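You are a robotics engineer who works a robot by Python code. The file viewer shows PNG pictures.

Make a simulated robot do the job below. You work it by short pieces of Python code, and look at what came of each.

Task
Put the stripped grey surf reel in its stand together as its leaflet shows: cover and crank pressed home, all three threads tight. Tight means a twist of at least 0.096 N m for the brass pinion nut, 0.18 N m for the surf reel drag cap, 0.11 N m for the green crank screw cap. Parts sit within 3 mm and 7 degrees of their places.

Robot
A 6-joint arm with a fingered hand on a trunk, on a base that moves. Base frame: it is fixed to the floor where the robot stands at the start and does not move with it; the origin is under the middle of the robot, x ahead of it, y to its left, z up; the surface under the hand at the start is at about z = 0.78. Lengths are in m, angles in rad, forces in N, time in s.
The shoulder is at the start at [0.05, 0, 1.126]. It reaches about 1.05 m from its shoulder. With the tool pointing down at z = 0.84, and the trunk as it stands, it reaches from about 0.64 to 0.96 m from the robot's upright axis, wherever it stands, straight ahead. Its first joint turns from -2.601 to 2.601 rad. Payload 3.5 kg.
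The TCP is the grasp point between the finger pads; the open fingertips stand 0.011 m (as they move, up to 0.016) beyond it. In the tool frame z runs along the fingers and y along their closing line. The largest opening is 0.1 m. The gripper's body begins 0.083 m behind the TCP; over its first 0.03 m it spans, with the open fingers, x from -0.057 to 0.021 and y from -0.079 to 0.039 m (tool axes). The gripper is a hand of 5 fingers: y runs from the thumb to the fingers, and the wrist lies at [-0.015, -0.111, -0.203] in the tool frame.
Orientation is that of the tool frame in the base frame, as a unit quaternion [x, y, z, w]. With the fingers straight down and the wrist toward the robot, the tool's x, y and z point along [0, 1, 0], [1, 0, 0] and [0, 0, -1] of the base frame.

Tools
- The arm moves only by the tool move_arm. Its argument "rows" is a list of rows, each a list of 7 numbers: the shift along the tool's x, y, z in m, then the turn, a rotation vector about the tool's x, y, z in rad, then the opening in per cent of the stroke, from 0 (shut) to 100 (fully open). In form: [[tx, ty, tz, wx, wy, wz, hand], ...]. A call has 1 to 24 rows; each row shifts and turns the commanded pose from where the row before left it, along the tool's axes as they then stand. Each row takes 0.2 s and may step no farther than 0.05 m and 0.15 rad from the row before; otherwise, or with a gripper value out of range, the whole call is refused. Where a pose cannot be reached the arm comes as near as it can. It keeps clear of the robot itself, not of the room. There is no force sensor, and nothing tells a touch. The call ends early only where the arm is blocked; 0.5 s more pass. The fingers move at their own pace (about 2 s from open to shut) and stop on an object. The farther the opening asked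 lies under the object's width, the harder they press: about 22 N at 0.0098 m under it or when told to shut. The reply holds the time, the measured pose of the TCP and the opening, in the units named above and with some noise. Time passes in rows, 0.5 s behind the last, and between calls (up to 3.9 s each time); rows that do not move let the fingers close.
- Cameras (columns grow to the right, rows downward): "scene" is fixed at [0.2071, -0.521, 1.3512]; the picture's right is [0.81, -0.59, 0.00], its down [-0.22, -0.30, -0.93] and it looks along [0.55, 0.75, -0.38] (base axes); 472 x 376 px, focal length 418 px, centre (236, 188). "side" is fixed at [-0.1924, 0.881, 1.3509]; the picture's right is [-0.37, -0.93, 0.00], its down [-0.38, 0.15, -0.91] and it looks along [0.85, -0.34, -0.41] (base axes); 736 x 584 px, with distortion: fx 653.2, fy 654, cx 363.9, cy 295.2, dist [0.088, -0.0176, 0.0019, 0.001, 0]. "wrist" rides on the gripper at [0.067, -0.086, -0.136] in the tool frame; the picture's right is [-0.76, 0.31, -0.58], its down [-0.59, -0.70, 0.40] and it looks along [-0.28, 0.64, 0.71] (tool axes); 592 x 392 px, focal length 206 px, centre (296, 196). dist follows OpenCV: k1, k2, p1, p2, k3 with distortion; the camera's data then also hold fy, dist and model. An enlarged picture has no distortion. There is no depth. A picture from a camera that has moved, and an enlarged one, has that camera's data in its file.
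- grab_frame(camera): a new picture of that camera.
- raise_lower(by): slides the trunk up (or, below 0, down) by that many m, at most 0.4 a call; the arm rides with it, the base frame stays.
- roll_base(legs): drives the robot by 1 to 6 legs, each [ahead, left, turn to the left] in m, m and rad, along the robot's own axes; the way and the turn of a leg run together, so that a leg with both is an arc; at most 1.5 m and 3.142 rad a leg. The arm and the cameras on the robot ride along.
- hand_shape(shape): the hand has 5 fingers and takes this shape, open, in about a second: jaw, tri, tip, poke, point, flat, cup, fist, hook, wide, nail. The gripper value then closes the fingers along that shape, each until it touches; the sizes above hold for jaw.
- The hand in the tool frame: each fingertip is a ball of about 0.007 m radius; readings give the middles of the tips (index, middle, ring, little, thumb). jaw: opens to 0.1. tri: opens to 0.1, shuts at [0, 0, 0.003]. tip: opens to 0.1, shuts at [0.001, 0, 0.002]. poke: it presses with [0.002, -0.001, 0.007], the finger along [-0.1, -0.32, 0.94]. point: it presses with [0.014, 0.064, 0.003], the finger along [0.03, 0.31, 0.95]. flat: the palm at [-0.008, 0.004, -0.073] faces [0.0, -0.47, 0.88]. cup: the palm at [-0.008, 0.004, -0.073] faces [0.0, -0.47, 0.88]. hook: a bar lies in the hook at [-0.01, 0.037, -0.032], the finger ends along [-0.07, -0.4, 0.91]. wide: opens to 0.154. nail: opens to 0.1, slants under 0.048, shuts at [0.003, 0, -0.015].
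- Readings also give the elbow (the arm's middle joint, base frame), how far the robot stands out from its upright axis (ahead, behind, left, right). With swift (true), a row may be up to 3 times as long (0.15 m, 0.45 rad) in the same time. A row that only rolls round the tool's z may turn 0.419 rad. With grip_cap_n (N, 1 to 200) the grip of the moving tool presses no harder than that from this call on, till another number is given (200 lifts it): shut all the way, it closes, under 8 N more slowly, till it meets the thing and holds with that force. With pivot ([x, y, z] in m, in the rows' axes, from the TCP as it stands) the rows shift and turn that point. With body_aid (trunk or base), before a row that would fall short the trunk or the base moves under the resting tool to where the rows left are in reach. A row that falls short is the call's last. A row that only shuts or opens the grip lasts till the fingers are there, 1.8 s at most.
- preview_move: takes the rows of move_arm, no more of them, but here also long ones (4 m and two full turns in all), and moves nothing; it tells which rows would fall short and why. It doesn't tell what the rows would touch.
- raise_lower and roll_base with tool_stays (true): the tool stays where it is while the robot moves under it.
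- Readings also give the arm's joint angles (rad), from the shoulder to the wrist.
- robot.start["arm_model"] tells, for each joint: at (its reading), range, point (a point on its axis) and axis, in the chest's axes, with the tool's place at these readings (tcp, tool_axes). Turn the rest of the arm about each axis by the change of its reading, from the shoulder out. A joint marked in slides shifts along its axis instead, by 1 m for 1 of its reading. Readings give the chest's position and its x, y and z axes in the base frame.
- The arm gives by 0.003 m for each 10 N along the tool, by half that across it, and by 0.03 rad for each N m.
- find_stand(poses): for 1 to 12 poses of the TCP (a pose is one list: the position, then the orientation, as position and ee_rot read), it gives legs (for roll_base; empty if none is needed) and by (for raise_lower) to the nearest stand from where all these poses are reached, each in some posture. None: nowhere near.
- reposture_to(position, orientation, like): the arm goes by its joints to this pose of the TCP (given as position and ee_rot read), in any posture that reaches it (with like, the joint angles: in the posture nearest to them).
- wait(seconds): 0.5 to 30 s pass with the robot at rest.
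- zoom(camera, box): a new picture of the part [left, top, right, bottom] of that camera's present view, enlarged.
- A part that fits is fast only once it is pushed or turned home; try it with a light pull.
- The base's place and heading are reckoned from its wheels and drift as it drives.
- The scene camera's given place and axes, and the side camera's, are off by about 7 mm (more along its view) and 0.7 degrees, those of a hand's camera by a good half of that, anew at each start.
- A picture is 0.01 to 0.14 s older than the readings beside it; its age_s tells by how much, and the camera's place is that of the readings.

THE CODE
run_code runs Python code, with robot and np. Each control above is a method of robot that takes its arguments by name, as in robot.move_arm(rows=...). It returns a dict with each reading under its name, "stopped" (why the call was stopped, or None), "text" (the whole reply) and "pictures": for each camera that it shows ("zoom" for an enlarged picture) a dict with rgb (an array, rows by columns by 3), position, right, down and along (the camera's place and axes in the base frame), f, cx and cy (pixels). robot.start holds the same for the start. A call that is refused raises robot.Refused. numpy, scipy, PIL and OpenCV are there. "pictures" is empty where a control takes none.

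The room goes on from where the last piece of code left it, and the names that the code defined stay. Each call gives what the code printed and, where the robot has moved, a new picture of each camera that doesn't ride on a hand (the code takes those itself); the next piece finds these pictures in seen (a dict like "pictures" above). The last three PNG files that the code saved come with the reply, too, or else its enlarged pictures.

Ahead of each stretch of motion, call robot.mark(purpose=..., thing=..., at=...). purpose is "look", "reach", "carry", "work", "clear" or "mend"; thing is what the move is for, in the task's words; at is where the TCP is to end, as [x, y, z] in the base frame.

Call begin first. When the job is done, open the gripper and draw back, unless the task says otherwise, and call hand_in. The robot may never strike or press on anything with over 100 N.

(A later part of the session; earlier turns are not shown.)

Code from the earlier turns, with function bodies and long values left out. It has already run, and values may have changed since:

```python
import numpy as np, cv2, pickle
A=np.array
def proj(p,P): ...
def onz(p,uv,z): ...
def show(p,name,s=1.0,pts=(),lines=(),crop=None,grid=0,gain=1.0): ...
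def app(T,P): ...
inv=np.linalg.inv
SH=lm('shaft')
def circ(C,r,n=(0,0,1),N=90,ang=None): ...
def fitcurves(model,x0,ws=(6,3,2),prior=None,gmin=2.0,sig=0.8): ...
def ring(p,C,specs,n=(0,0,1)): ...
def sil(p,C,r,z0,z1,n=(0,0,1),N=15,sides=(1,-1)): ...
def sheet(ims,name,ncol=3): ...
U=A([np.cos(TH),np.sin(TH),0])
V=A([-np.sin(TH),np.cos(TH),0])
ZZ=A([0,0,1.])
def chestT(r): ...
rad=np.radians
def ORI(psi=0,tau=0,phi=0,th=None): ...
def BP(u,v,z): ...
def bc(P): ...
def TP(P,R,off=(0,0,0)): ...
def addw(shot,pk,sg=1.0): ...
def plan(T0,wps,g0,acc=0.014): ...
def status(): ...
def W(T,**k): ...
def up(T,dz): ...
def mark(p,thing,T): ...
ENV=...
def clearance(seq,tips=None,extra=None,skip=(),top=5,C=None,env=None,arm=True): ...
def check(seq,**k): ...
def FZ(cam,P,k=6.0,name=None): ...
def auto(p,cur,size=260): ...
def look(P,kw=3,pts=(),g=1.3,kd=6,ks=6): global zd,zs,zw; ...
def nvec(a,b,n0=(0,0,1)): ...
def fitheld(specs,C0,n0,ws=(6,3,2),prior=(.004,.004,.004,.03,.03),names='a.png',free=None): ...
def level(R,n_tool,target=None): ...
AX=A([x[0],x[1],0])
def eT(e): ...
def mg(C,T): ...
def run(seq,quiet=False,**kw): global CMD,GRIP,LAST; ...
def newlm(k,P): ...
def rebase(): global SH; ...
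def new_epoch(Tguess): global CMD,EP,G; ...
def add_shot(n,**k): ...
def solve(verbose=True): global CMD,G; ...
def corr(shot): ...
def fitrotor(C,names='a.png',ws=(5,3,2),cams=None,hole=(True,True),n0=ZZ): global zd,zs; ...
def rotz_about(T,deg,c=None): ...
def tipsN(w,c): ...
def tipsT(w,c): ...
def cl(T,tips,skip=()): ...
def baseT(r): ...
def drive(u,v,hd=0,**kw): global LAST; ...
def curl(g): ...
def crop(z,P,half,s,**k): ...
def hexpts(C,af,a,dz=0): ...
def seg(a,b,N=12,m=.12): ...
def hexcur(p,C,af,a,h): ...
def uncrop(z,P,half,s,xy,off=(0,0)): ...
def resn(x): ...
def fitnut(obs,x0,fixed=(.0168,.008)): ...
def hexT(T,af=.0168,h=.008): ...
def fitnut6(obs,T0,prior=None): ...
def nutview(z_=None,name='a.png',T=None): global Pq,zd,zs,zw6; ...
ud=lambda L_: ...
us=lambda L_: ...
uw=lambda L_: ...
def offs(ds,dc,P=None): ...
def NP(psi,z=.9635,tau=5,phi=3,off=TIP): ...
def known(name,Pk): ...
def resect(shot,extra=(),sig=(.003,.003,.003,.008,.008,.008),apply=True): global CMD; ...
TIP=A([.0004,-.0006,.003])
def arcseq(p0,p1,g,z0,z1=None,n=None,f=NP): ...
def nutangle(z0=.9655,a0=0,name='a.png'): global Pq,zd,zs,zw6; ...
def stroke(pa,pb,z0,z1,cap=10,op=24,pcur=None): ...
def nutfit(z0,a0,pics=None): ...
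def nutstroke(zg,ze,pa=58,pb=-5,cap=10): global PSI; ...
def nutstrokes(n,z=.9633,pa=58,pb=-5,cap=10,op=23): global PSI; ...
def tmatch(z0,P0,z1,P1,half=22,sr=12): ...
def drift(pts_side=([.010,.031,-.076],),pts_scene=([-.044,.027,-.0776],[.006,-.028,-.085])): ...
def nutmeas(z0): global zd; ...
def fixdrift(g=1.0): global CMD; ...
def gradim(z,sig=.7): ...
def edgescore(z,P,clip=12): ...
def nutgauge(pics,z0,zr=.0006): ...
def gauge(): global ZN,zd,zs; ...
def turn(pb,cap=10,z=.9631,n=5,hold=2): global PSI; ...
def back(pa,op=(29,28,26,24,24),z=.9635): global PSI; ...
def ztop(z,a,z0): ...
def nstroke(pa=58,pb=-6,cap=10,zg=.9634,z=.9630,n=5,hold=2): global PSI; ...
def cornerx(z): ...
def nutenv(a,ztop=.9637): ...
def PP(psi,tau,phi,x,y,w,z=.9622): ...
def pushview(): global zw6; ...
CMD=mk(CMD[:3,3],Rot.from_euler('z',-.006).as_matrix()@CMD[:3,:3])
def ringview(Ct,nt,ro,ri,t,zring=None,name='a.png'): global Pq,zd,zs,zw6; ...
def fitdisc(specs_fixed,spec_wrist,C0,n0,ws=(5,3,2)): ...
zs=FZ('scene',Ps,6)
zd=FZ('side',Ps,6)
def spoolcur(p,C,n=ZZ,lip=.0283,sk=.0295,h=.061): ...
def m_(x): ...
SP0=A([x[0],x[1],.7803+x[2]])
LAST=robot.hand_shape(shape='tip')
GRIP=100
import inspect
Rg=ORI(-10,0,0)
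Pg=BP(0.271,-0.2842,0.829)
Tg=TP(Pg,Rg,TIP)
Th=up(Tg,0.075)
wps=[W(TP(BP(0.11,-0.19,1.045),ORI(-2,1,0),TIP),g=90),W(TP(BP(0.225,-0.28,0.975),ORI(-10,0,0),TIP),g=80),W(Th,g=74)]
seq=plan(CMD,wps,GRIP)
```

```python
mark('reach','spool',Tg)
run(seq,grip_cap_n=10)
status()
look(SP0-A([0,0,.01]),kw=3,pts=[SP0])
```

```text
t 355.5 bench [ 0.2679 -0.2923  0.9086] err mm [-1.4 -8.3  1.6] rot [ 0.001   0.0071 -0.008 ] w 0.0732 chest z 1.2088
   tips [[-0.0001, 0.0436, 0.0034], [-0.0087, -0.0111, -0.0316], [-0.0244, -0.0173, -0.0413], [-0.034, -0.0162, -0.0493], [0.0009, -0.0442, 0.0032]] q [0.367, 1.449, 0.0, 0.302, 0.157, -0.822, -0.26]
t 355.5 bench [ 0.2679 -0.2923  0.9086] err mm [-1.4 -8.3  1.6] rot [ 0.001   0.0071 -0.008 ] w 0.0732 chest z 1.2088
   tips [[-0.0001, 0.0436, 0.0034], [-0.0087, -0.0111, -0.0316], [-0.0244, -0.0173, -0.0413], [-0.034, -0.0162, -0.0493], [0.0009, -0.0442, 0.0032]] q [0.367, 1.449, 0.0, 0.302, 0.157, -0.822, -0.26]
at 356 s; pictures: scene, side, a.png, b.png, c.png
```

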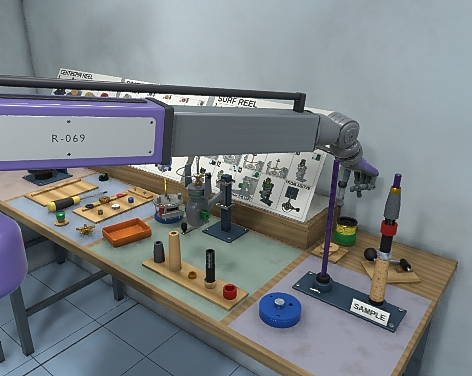

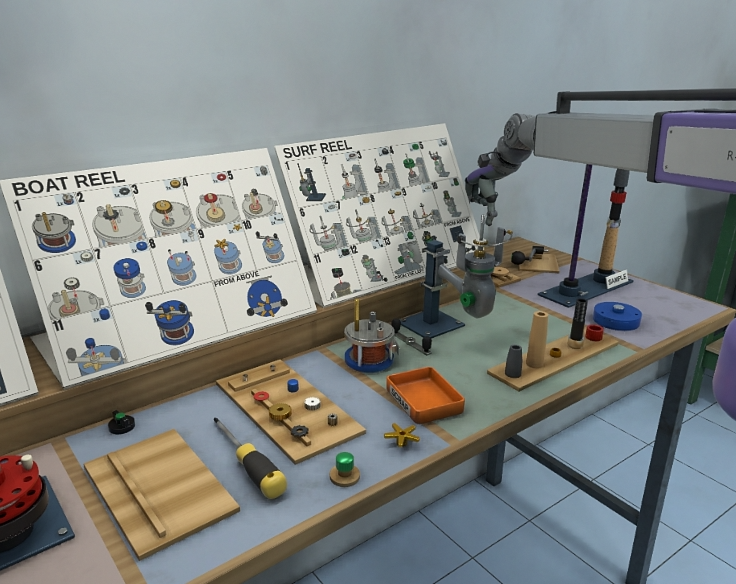

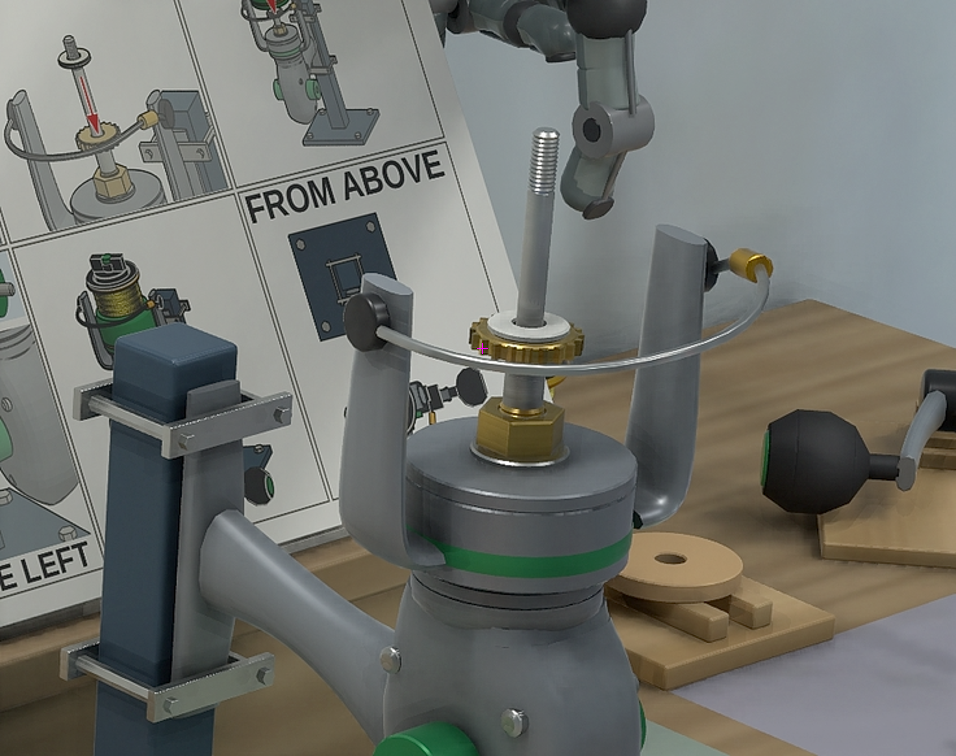

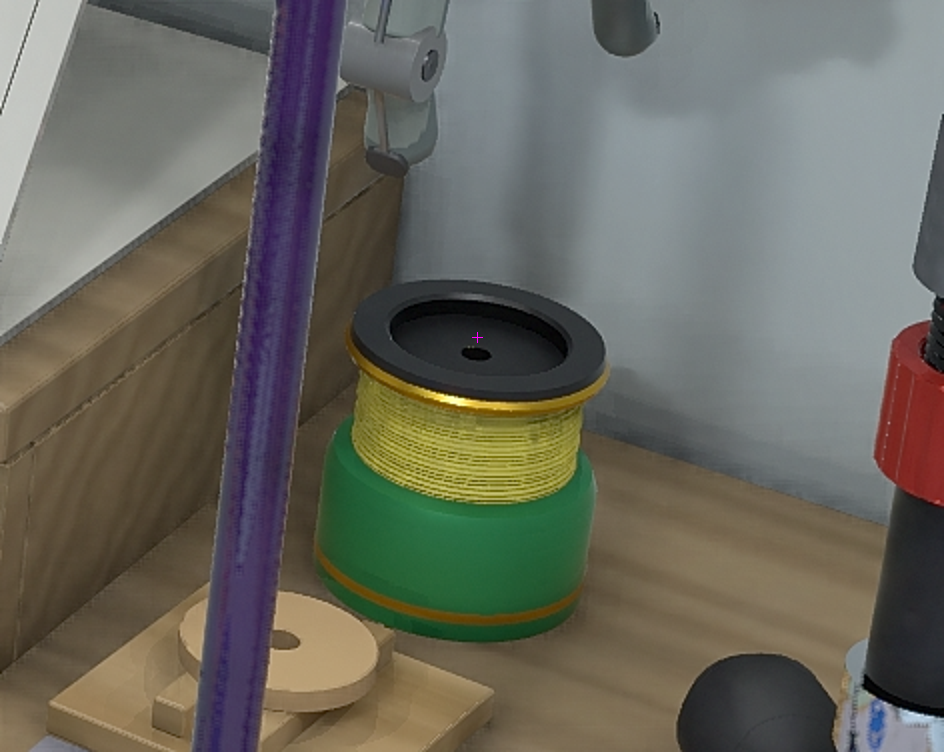

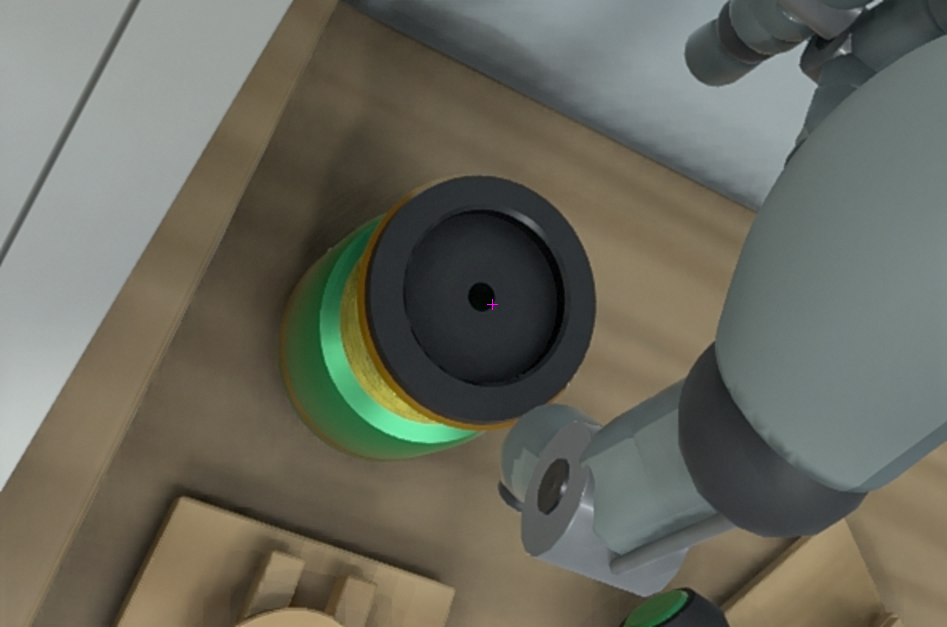

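```python
zw=FZ('wrist',SP0-A([0,0,.01]),4)
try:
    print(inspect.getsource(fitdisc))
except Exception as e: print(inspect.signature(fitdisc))
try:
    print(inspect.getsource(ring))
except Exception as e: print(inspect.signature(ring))
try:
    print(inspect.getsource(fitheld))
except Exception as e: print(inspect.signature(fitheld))
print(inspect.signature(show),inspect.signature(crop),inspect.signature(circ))
```

```text
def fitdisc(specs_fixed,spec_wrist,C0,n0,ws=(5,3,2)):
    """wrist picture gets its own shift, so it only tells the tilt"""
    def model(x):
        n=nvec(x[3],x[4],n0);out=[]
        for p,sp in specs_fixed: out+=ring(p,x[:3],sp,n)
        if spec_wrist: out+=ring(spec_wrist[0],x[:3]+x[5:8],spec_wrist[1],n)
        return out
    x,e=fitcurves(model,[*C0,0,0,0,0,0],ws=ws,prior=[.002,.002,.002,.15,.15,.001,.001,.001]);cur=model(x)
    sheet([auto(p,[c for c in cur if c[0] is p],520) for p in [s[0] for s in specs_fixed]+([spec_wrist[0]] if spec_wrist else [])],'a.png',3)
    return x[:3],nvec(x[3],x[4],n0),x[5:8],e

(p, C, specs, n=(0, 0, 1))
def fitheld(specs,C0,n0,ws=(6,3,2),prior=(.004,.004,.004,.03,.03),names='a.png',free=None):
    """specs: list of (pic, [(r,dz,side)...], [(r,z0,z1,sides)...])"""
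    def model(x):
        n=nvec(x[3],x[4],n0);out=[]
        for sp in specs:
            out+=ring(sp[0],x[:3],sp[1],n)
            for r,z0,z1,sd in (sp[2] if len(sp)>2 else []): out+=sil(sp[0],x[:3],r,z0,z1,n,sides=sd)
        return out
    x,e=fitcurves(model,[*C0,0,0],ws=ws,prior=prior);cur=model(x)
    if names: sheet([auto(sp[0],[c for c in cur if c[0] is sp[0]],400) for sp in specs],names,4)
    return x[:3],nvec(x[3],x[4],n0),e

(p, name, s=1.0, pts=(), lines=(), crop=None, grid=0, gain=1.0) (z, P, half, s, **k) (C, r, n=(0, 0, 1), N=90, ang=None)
at 356 s; pictures: 924_zoom.png
```

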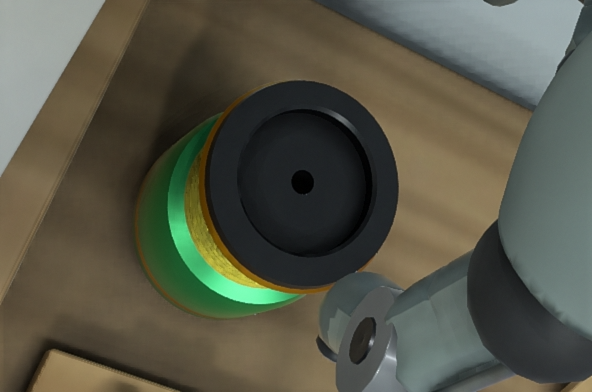

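```python
Ph=onz(zw,(302.5,182),0.837)
print(bc(Ph))
C=Ph+A([0,0,.004])
ls=[proj(zw,circ(C,.019)),proj(zw,circ(C,.0275)),proj(zw,circ(C-A([0,0,.004]),.0035)),proj(zw,circ(C-A([0,0,.061]),.0296)),proj(zw,circ(C-A([0,0,.0035]),.0283))]
show(zw,'a.png',2,lines=ls,gain=1.5)
```

```text
[ 0.273  -0.2827  0.837 ]
at 356 s; pictures: a.png
```

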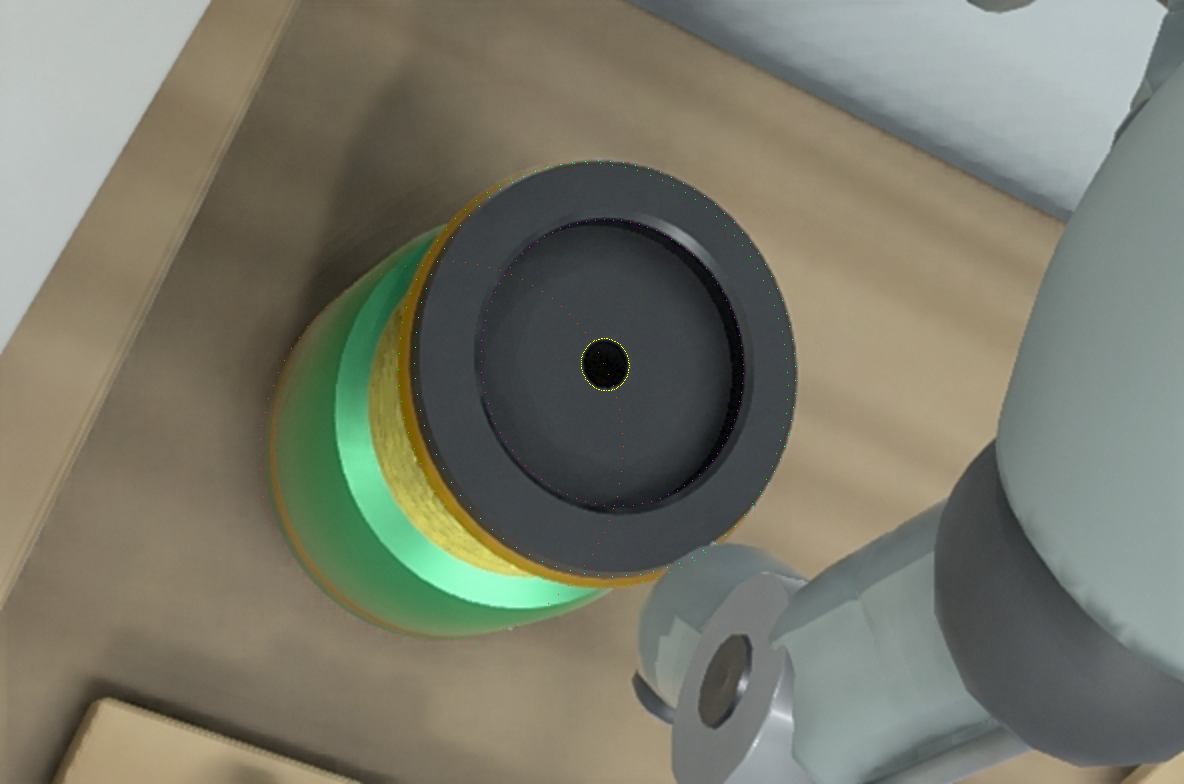

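```python
SP1=C.copy()
Tg=TP(BP(0.273,-0.2827,0.829),Rg,TIP)
seq=plan(CMD,[W(up(Tg,.03),g=72),W(Tg,g=70,v=.015)],GRIP)
check(seq)
run(seq,quiet=True)
status()
look(SP1-A([0,0,.01]),kw=3,pts=[SP1])
```

```text
5 rows; margin 0.07 dq max [0.   0.03 0.   0.   0.   0.03 0.01] end q [ 0.35  1.35  0.    0.32  0.17 -0.72 -0.28]
  clear [('thumb', 'cradle', 18.3, 4), ('cam', 'leaf', 19.9, 4), ('arm', 'purple', 27.7, 2), ('thumb', 'shelf', 35.0, 4), ('wrist', 'leaf', 35.9, 4)]
t 357.1 bench [ 0.2698 -0.2914  0.8333] err mm [-1.3 -8.9  1.3] rot [ 0.001   0.0071 -0.008 ] w 0.0627 chest z 1.2088
   tips [[0.0001, 0.0415, 0.0033], [-0.0087, -0.0111, -0.0316], [-0.0244, -0.0173, -0.0413], [-0.033, -0.016, -0.048], [0.0002, -0.0422, 0.0036]] q [0.363, 1.354, 0.0, 0.316, 0.169, -0.728, -0.276]
at 358 s; pictures: scene, side, a.png, b.png, c.png
```

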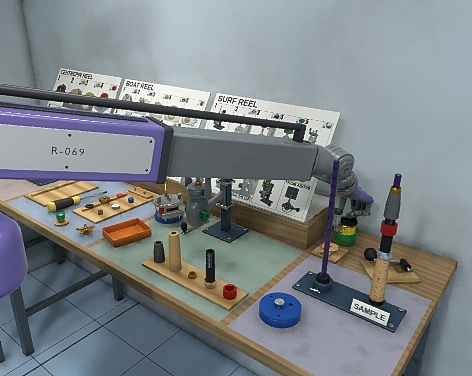

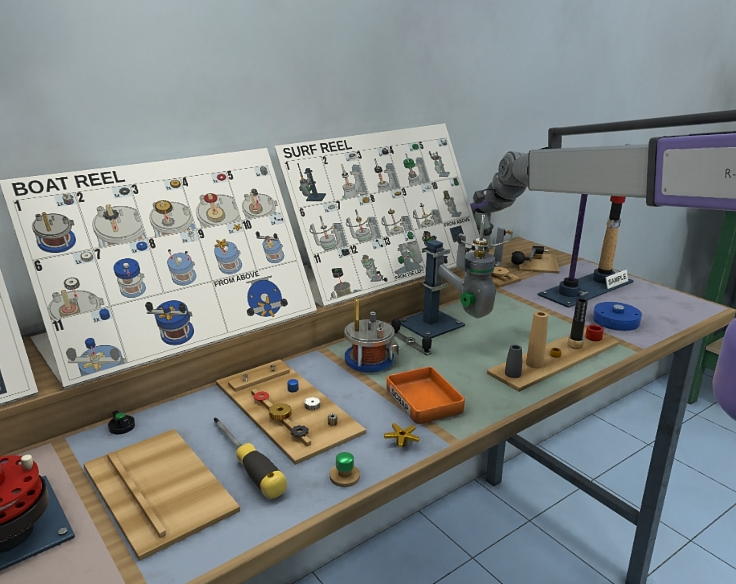

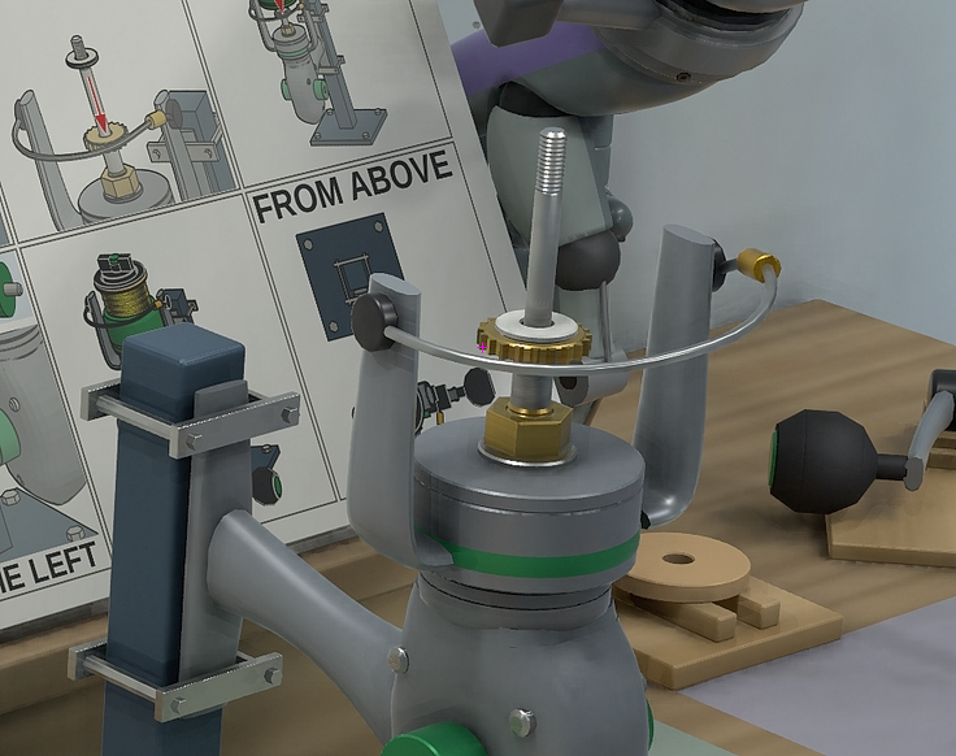

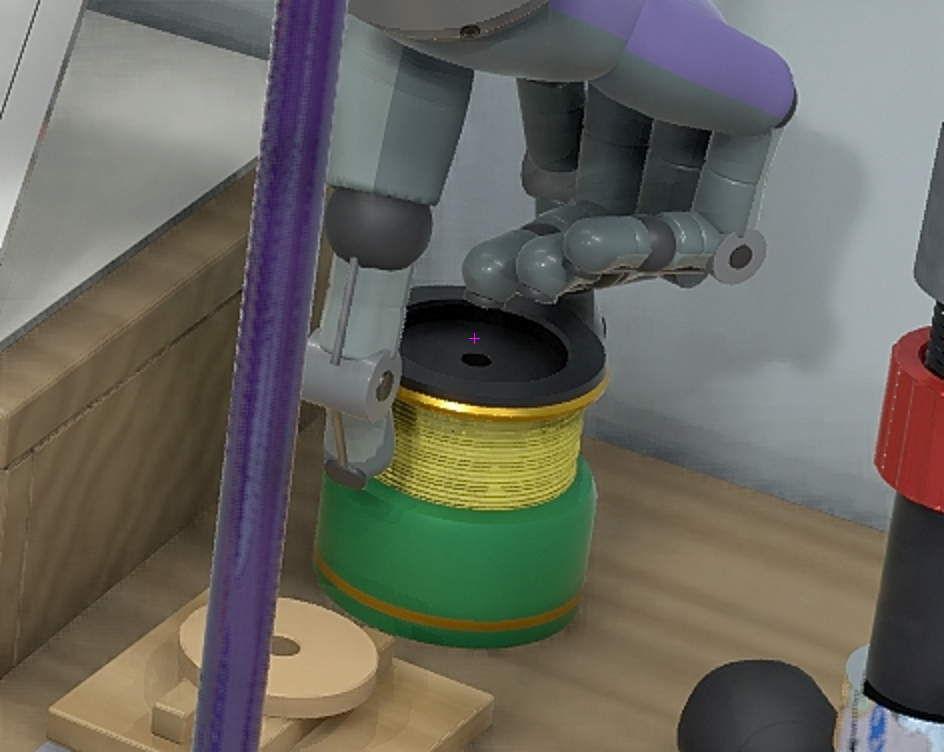

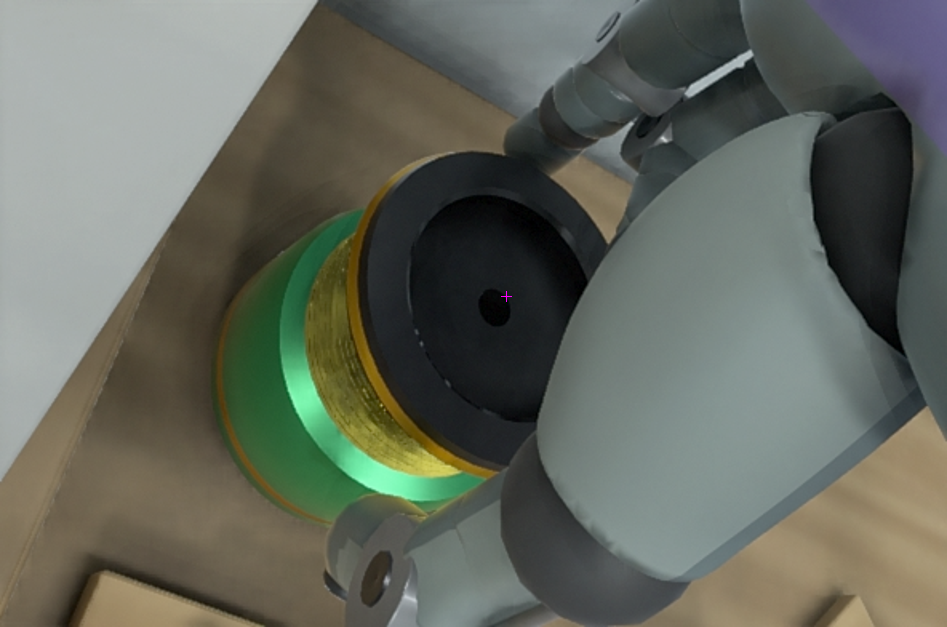

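```python
Ph=onz(zw,(494.5/1.6,307.5/1.6),0.837)
print(bc(Ph), app(inv(CMD),Ph))
C=Ph+A([0,0,.004])
ls=[proj(zw,circ(C,.019)),proj(zw,circ(C,.0275)),proj(zw,circ(C-A([0,0,.004]),.0035)),proj(zw,circ(C-A([0,0,.061]),.0296)),proj(zw,circ(C-A([0,0,.0035]),.0283))]
show(zw,'a.png',2,lines=ls,gain=1.5)
```

```text
[ 0.2723 -0.2831  0.837 ] [-0.0001 -0.0012 -0.005 ]
at 358 s; pictures: a.png
```

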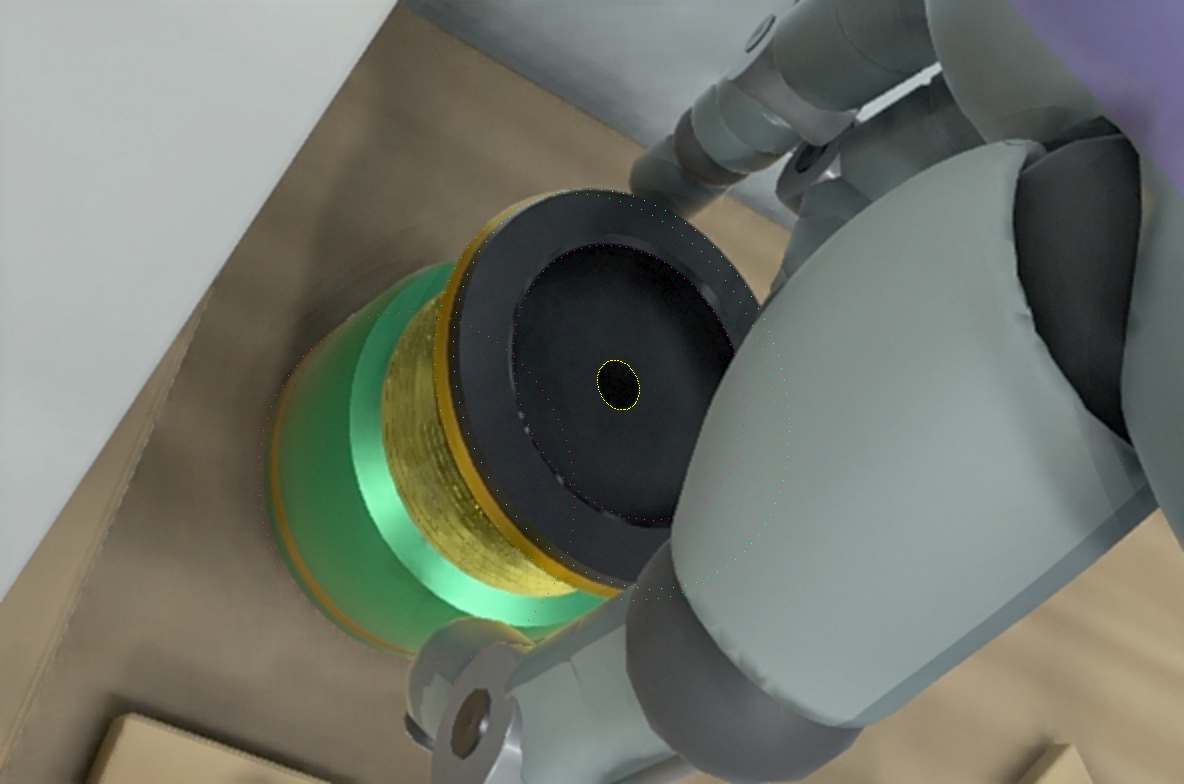

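```python
run([(CMD,30),(CMD,30)],quiet=True,grip_cap_n=10)
status()
look(SP1-A([0,0,.01]),kw=3,pts=[SP1])
C0=C.copy()
ls=[proj(zw,circ(C,.019)),proj(zw,circ(C,.0275)),proj(zw,circ(C-A([0,0,.004]),.0035)),proj(zw,circ(C-A([0,0,.061]),.0296)),proj(zw,circ(C-A([0,0,.0035]),.0283))]
show(zw,'c.png',2,lines=ls,gain=1.5)
```

```text
t 362.5 bench [ 0.2697 -0.2914  0.8333] err mm [-1.4 -9.   1.3] rot [ 0.001   0.0071 -0.008 ] w 0.0457 chest z 1.2088
   tips [[0.0002, 0.0264, 0.0037], [-0.0082, -0.0173, -0.0469], [-0.0231, -0.0198, -0.0536], [-0.0316, -0.0167, -0.0618], [0.0007, -0.036, 0.0033]] q [0.363, 1.354, 0.0, 0.316, 0.169, -0.728, -0.276]
at 363 s; pictures: scene, side, a.png, b.png, c.png
```

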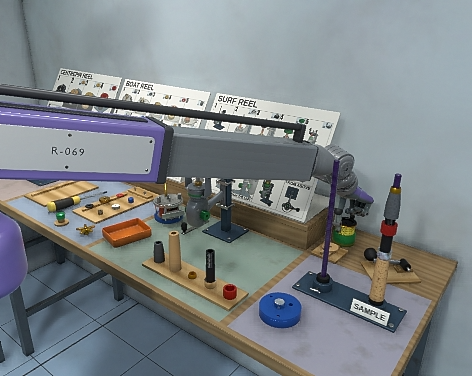

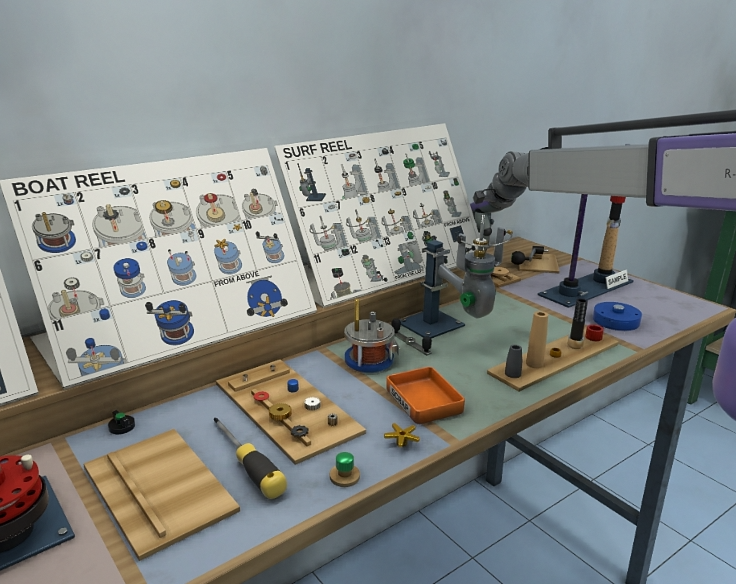

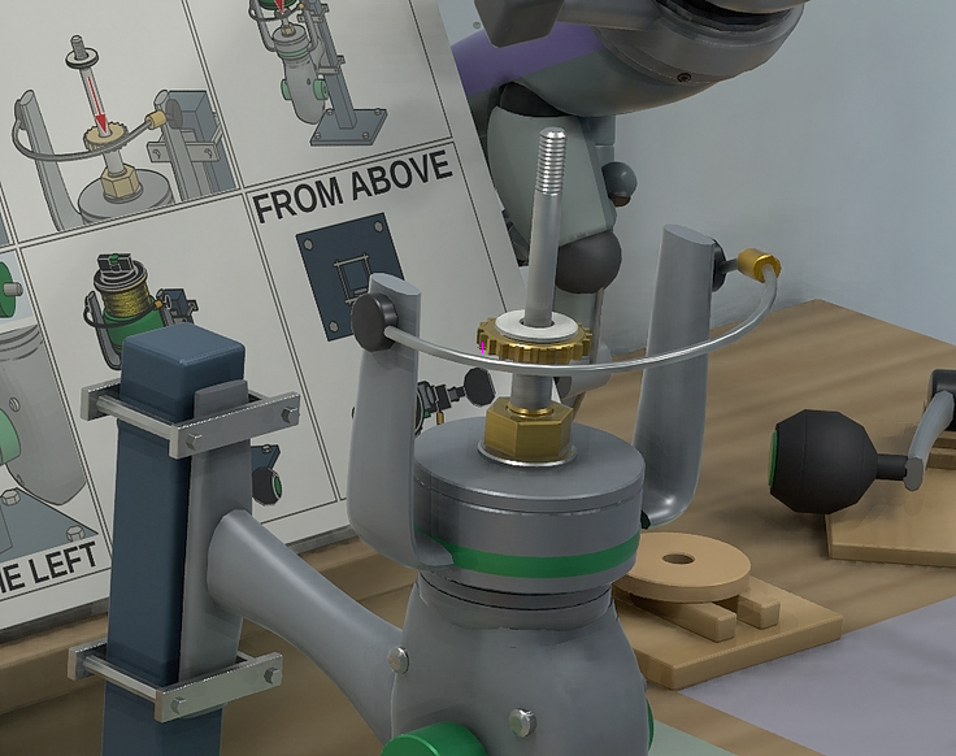

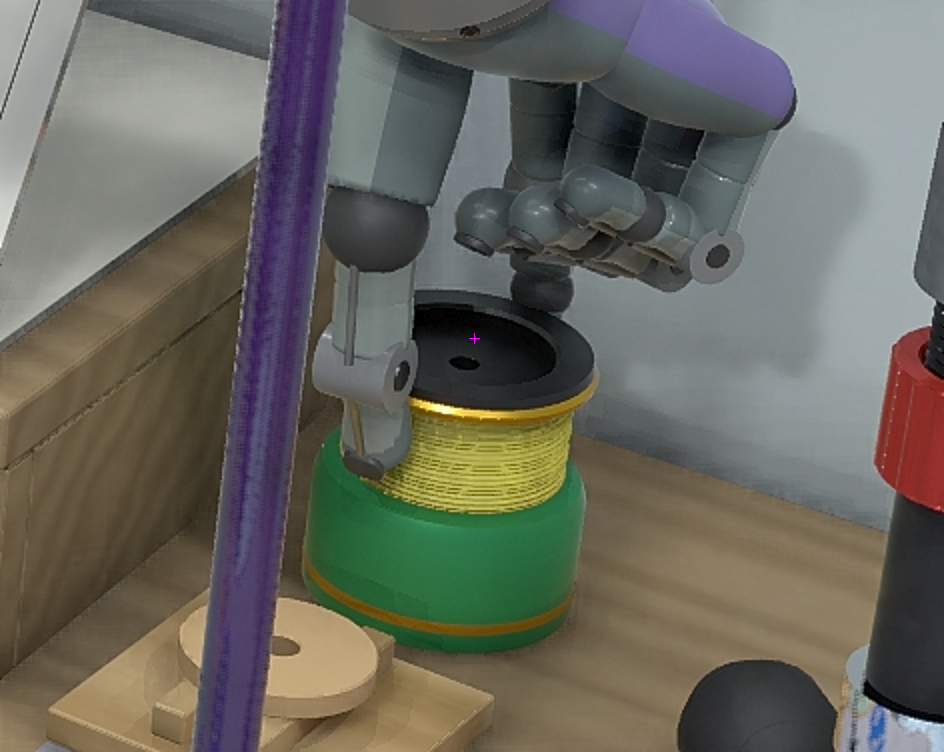

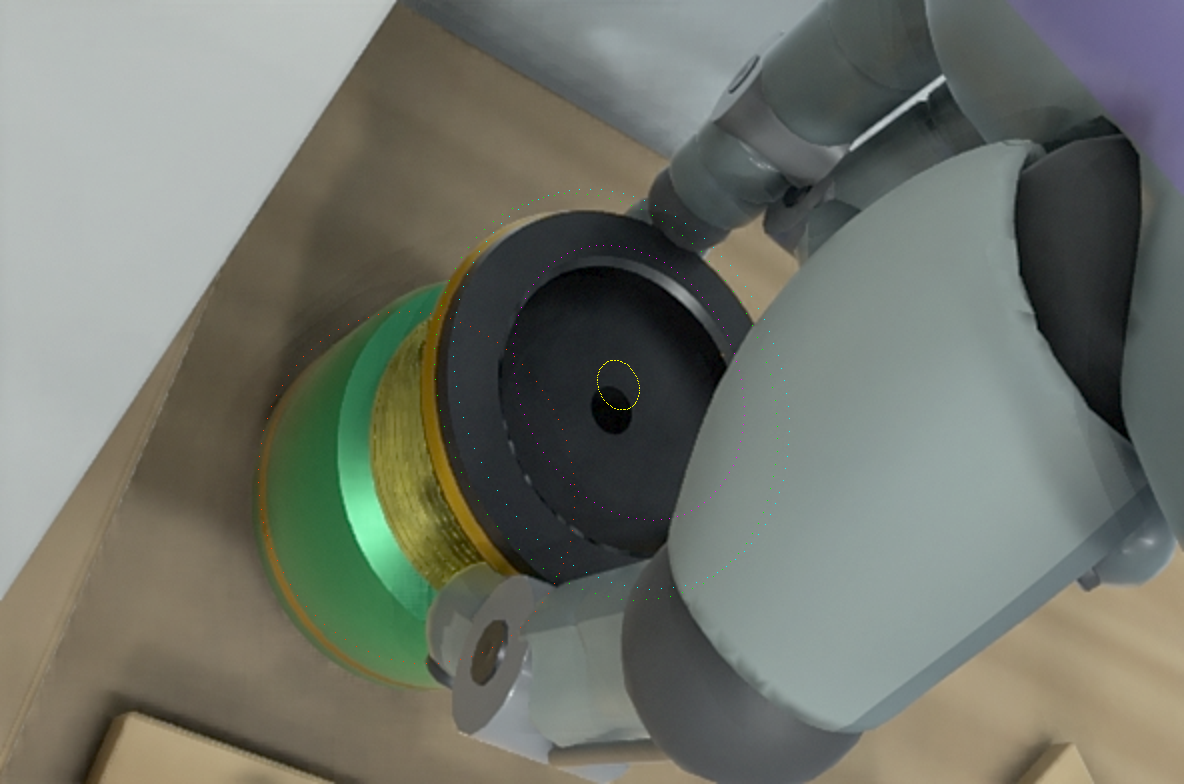

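```python
Ph=onz(zw,(611.5/2,410/2),0.837)
SPT=app(inv(CMD),Ph+A([0,0,.004]));print(SPT)
import dis
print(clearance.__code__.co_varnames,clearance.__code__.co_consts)
def spool_extra(SPT):
    out=[]
    for dz in (.008,.03,.053):
        for a in range(0,360,45):
            out.append(('spool',SPT+A([.022*np.cos(rad(a)),.022*np.sin(rad(a)),dz]),.008))
    return out
Rp=ORI(40,0,0)
Tov=TP(A([*AX[:2],1.029+.061+.008]),Rp,SPT)
wps=[W(up(CMD,.02),v=.012),W(up(CMD,.09)),W(TP(BP(0.215,-0.275,1.02),ORI(0,0,0),SPT)),W(TP(BP(0.10,-0.16,1.10),ORI(20,0,0),SPT)),W(Tov)]
seq=plan(CMD,wps,GRIP,acc=.01)
for T,g in seq: print(bc(T[:3,3]).round(3),round(g), round(mg(chestT(LAST),T),2))
try: check(seq,extra=spool_extra(SPT),top=8)
except Exception as e: print('err',e)
```

```text
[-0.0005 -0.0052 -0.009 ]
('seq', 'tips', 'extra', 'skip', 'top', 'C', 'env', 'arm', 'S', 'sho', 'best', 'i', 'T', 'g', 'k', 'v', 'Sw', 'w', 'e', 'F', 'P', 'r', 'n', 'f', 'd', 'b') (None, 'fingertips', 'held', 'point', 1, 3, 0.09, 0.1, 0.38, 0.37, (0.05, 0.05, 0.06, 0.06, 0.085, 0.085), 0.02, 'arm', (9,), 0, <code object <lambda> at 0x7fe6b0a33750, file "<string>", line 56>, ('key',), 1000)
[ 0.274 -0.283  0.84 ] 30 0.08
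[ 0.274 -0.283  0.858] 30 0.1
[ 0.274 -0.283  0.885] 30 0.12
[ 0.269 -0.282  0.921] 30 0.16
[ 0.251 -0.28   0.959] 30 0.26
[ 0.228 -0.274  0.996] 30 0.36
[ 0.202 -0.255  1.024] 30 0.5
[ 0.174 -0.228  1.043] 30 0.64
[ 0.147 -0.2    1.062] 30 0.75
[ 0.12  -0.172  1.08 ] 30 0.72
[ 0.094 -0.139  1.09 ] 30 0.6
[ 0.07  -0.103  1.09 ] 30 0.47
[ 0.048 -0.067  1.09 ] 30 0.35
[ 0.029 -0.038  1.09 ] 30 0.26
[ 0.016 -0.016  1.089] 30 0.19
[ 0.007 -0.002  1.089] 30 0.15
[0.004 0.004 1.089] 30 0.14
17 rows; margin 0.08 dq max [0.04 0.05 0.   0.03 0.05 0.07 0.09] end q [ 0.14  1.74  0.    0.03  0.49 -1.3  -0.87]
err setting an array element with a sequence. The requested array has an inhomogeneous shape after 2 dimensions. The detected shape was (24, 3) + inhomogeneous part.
at 363 s; pictures: none, as the robot has not moved
```

```python
EXS=A([[*p,r] for _,p,r in spool_extra(SPT)])
check(seq,extra=EXS,top=8)
```

```text
17 rows; margin 0.08 dq max [0.04 0.05 0.   0.03 0.05 0.07 0.09] end q [ 0.14  1.74  0.    0.03  0.49 -1.3  -0.87]
  clear [('held', 'cradle', -1.3, 0), ('held', 'shaft', 7.7, 14), ('held', 'table', 8.2, 0), ('held', 'shelf', 23.2, 0), ('cam', 'leaf', 24.0, 0), ('thumb', 'cradle', 26.7, 0), ('arm', 'purple', 27.9, 0), ('held', 'leaf', 29.6, 6)]
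at 363 s; pictures: none, as the robot has not moved
```

```python
mark('carry','spool',TP(A([*AX[:2],1.019]),Rp,SPT))
run(seq,quiet=True)
status()
Cq=app(CMD,SPT)
look(Cq-A([0,0,.04]),kw=3,pts=[Cq,SH])
```

```text
t 366.5 bench [ 0.0032 -0.0021  1.0934] err mm [ 1.3 -5.8  4.4] rot [-0.0044 -0.0007 -0.014 ] w 0.0451 chest z 1.2088
   tips [[-0.001, 0.0267, 0.0043], [-0.008, -0.0163, -0.0492], [-0.0215, -0.0198, -0.0554], [-0.0322, -0.017, -0.0628], [-0.0006, -0.0351, 0.0023]] q [0.15, 1.744, 0.0, 0.028, 0.48, -1.311, -0.866]
at 366 s; pictures: scene, side, a.png, b.png, c.png
```

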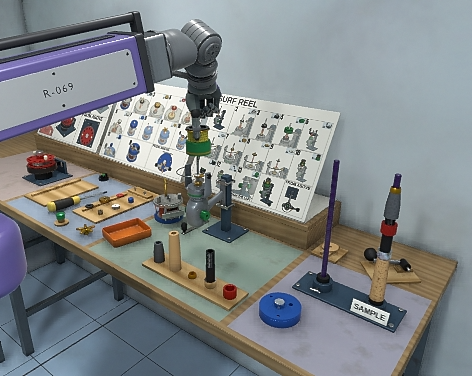

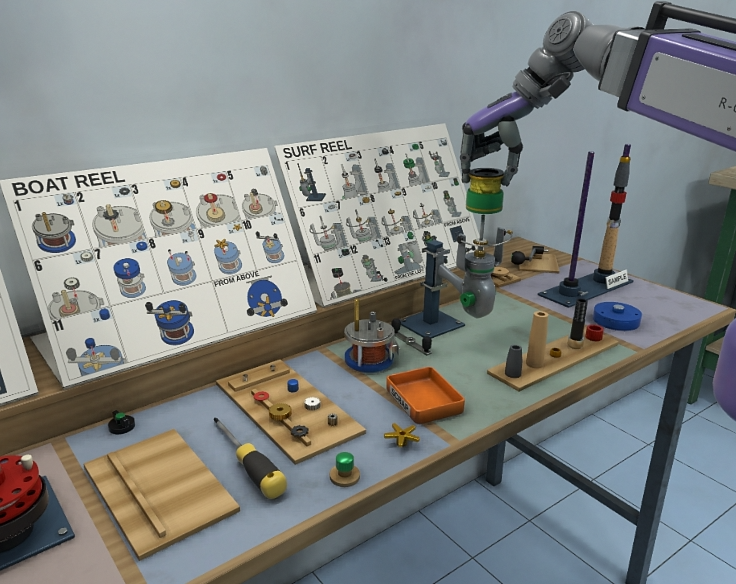

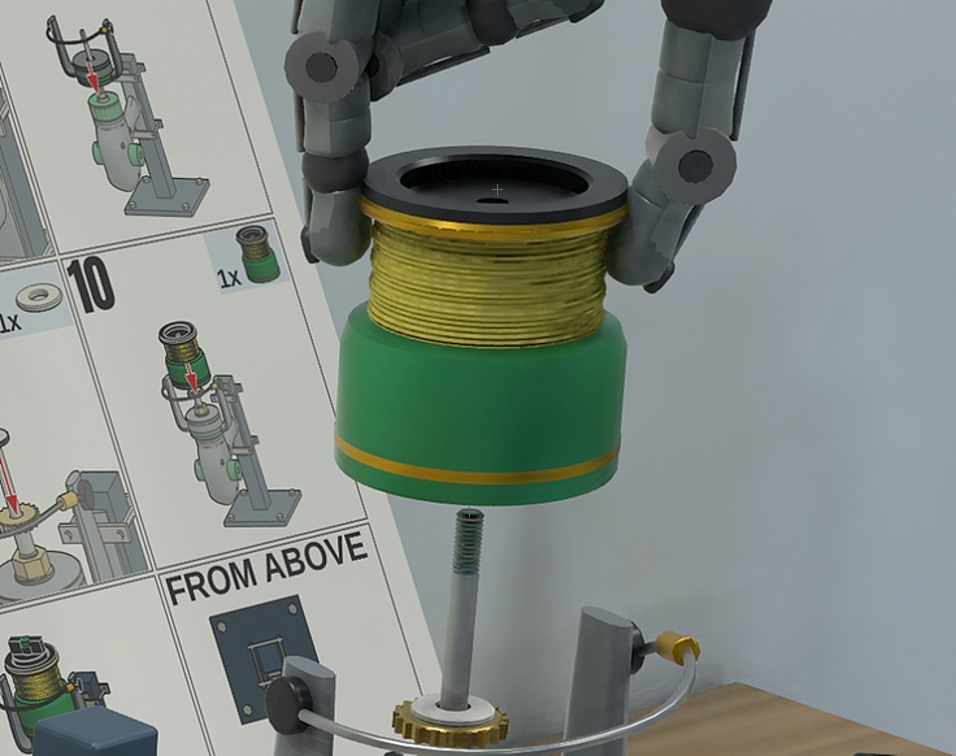

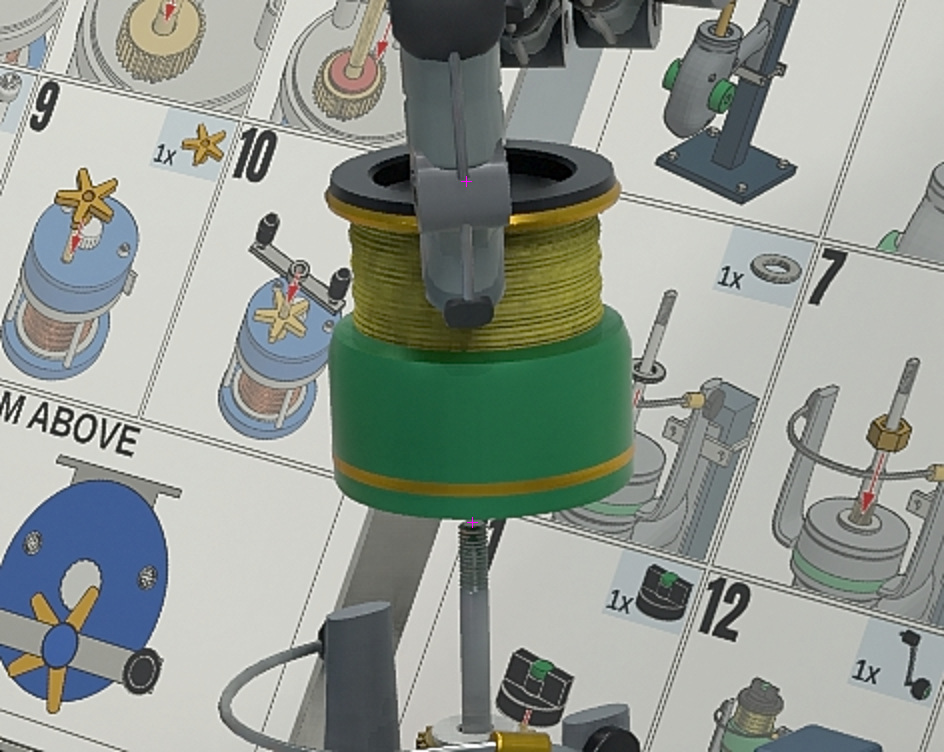

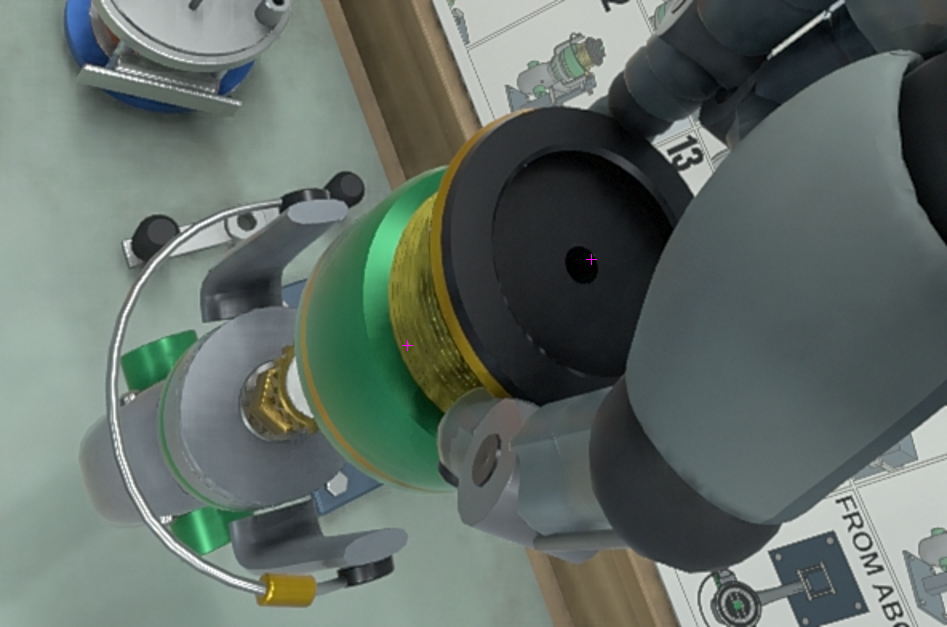

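```python
def spoolfit(C0,n0=ZZ,show_=True):
    global zd,zs
    Pm=C0-A([0,0,.04])
    zd=FZ('side',Pm,6);zs=FZ('scene',Pm,6)
    def model(x):
        n=nvec(x[3],x[4],n0);C=x[:3];out=[]
        for p in (zd,zs):
            out+=ring(p,C,[(x[5],-x[6],[(-75,75)])],n)+sil(p,C,x[5],-.053,-.038,n)
        out+=ring(zd,C,[(x[7],0,[(125,235)])],n)+sil(zs,C,x[8],-.022,-.010,n)+ring(zs,C,[(x[7],0,[(100,150),(-150,-100)])],n)
        return out
    x,e=fitcurves(model,[*C0,0,0,.0296,.0607,.0272,.0245],ws=(8,4,2),prior=[.004,.004,.004,.05,.05,.0005,.0005,.0005,.0005])
    cur=model(x)
    if show_: sheet([auto(p,[c for c in cur if c[0] is p],600) for p in (zd,zs)],'a.png',2)
    n=nvec(x[3],x[4],n0)
    print('top',bc(x[:3]),'tilt u,v deg',np.degrees([n@U,n@V]).round(2),'hole entry',bc(x[:3]-.037*n),'dims',x[5:],e)
    return x[:3],n
Cs,ns=spoolfit(Cq)
print(bc(SH),bc(A([*AX[:2],1.])))
```

```text
top [ 0.0012 -0.0004  1.0978] tilt u,v deg [-0.41  1.46] hole entry [ 0.0015 -0.0013  1.0608] dims [0.0299 0.0593 0.0285 0.0244] 0.2261539571244618
[0.     0.     1.0282] [-0.0001  0.      1.    ]
at 366 s; pictures: a.png
```

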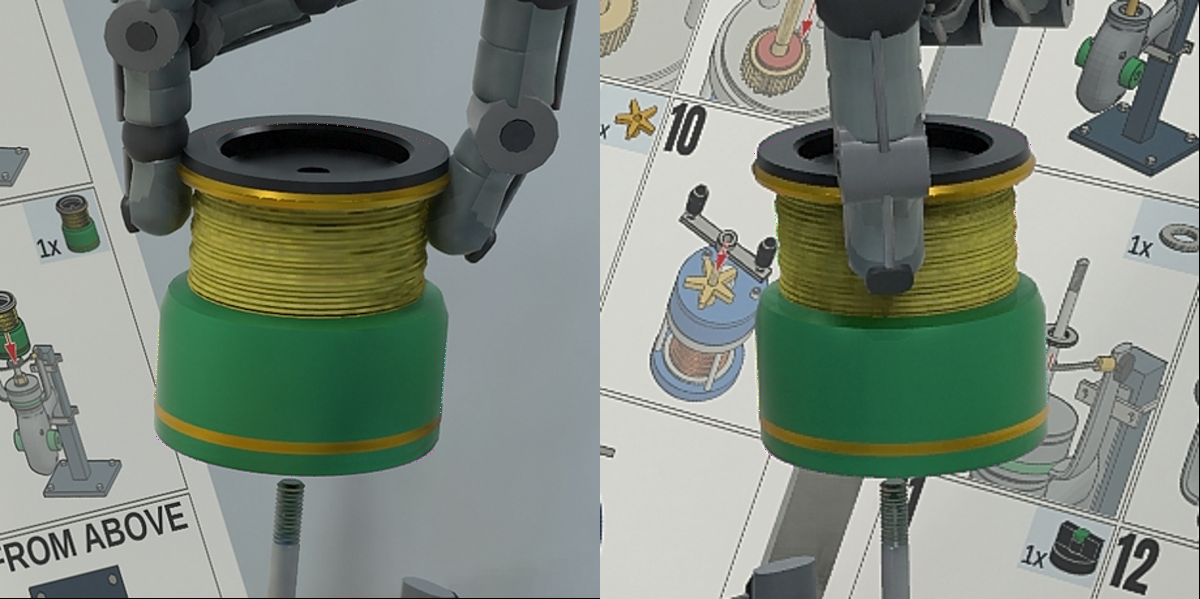

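```python
def shaftfit(pics,z0=.99,z1=1.012,r=.003):
    def model(x):
        out=[]
        for p in pics: out+=sil(p,A([x[0],x[1],0]),x[2],z0,z1,ZZ)
        return out
    x,e=fitcurves(model,[*AX[:2],r],ws=(4,2),prior=[.002,.002,.001]);print('shaft',bc(A([x[0],x[1],1])),x[2],e);return x
xs=shaftfit([zd,zs])
SPT=app(inv(CMD),Cs);nT=CMD[:3,:3].T@ns
Rl=level(CMD[:3,:3],nT)
AXn=A([xs[0],xs[1]])
T1=TP(A([*AXn,1.0282+.037+.006]),Rl,SPT)
T0=TP(A([*AXn,1.0978-.008]),Rl,SPT)
seq=plan(CMD,[W(T0,v=.008),W(T1,v=.012)],GRIP,acc=.006)
print(len(seq))
run(seq,quiet=True);status()
Cs,ns=spoolfit(app(CMD,SPT))
```

```text
shaft [-0.0002 -0.      1.    ] 0.002924614848391869 0.07566187728561395
4
t 367.7 bench [ 0.001  -0.0021  1.0647] err mm [ 0.7 -6.5  2.2] rot [-0.0042  0.0058 -0.012 ] w 0.0451 chest z 1.2088
   tips [[-0.001, 0.0267, 0.0043], [-0.008, -0.0163, -0.0492], [-0.0215, -0.0198, -0.0554], [-0.0322, -0.017, -0.0628], [-0.0006, -0.0351, 0.0023]] q [0.161, 1.688, 0.0, 0.024, 0.513, -1.278, -0.89]
top [-0.0005 -0.0002  1.0729] tilt u,v deg [0.35 0.04] hole entry [-0.0007 -0.0002  1.0359] dims [0.0298 0.0616 0.0274 0.0244] 0.22847641147454845
at 368 s; pictures: scene, side, a.png
```

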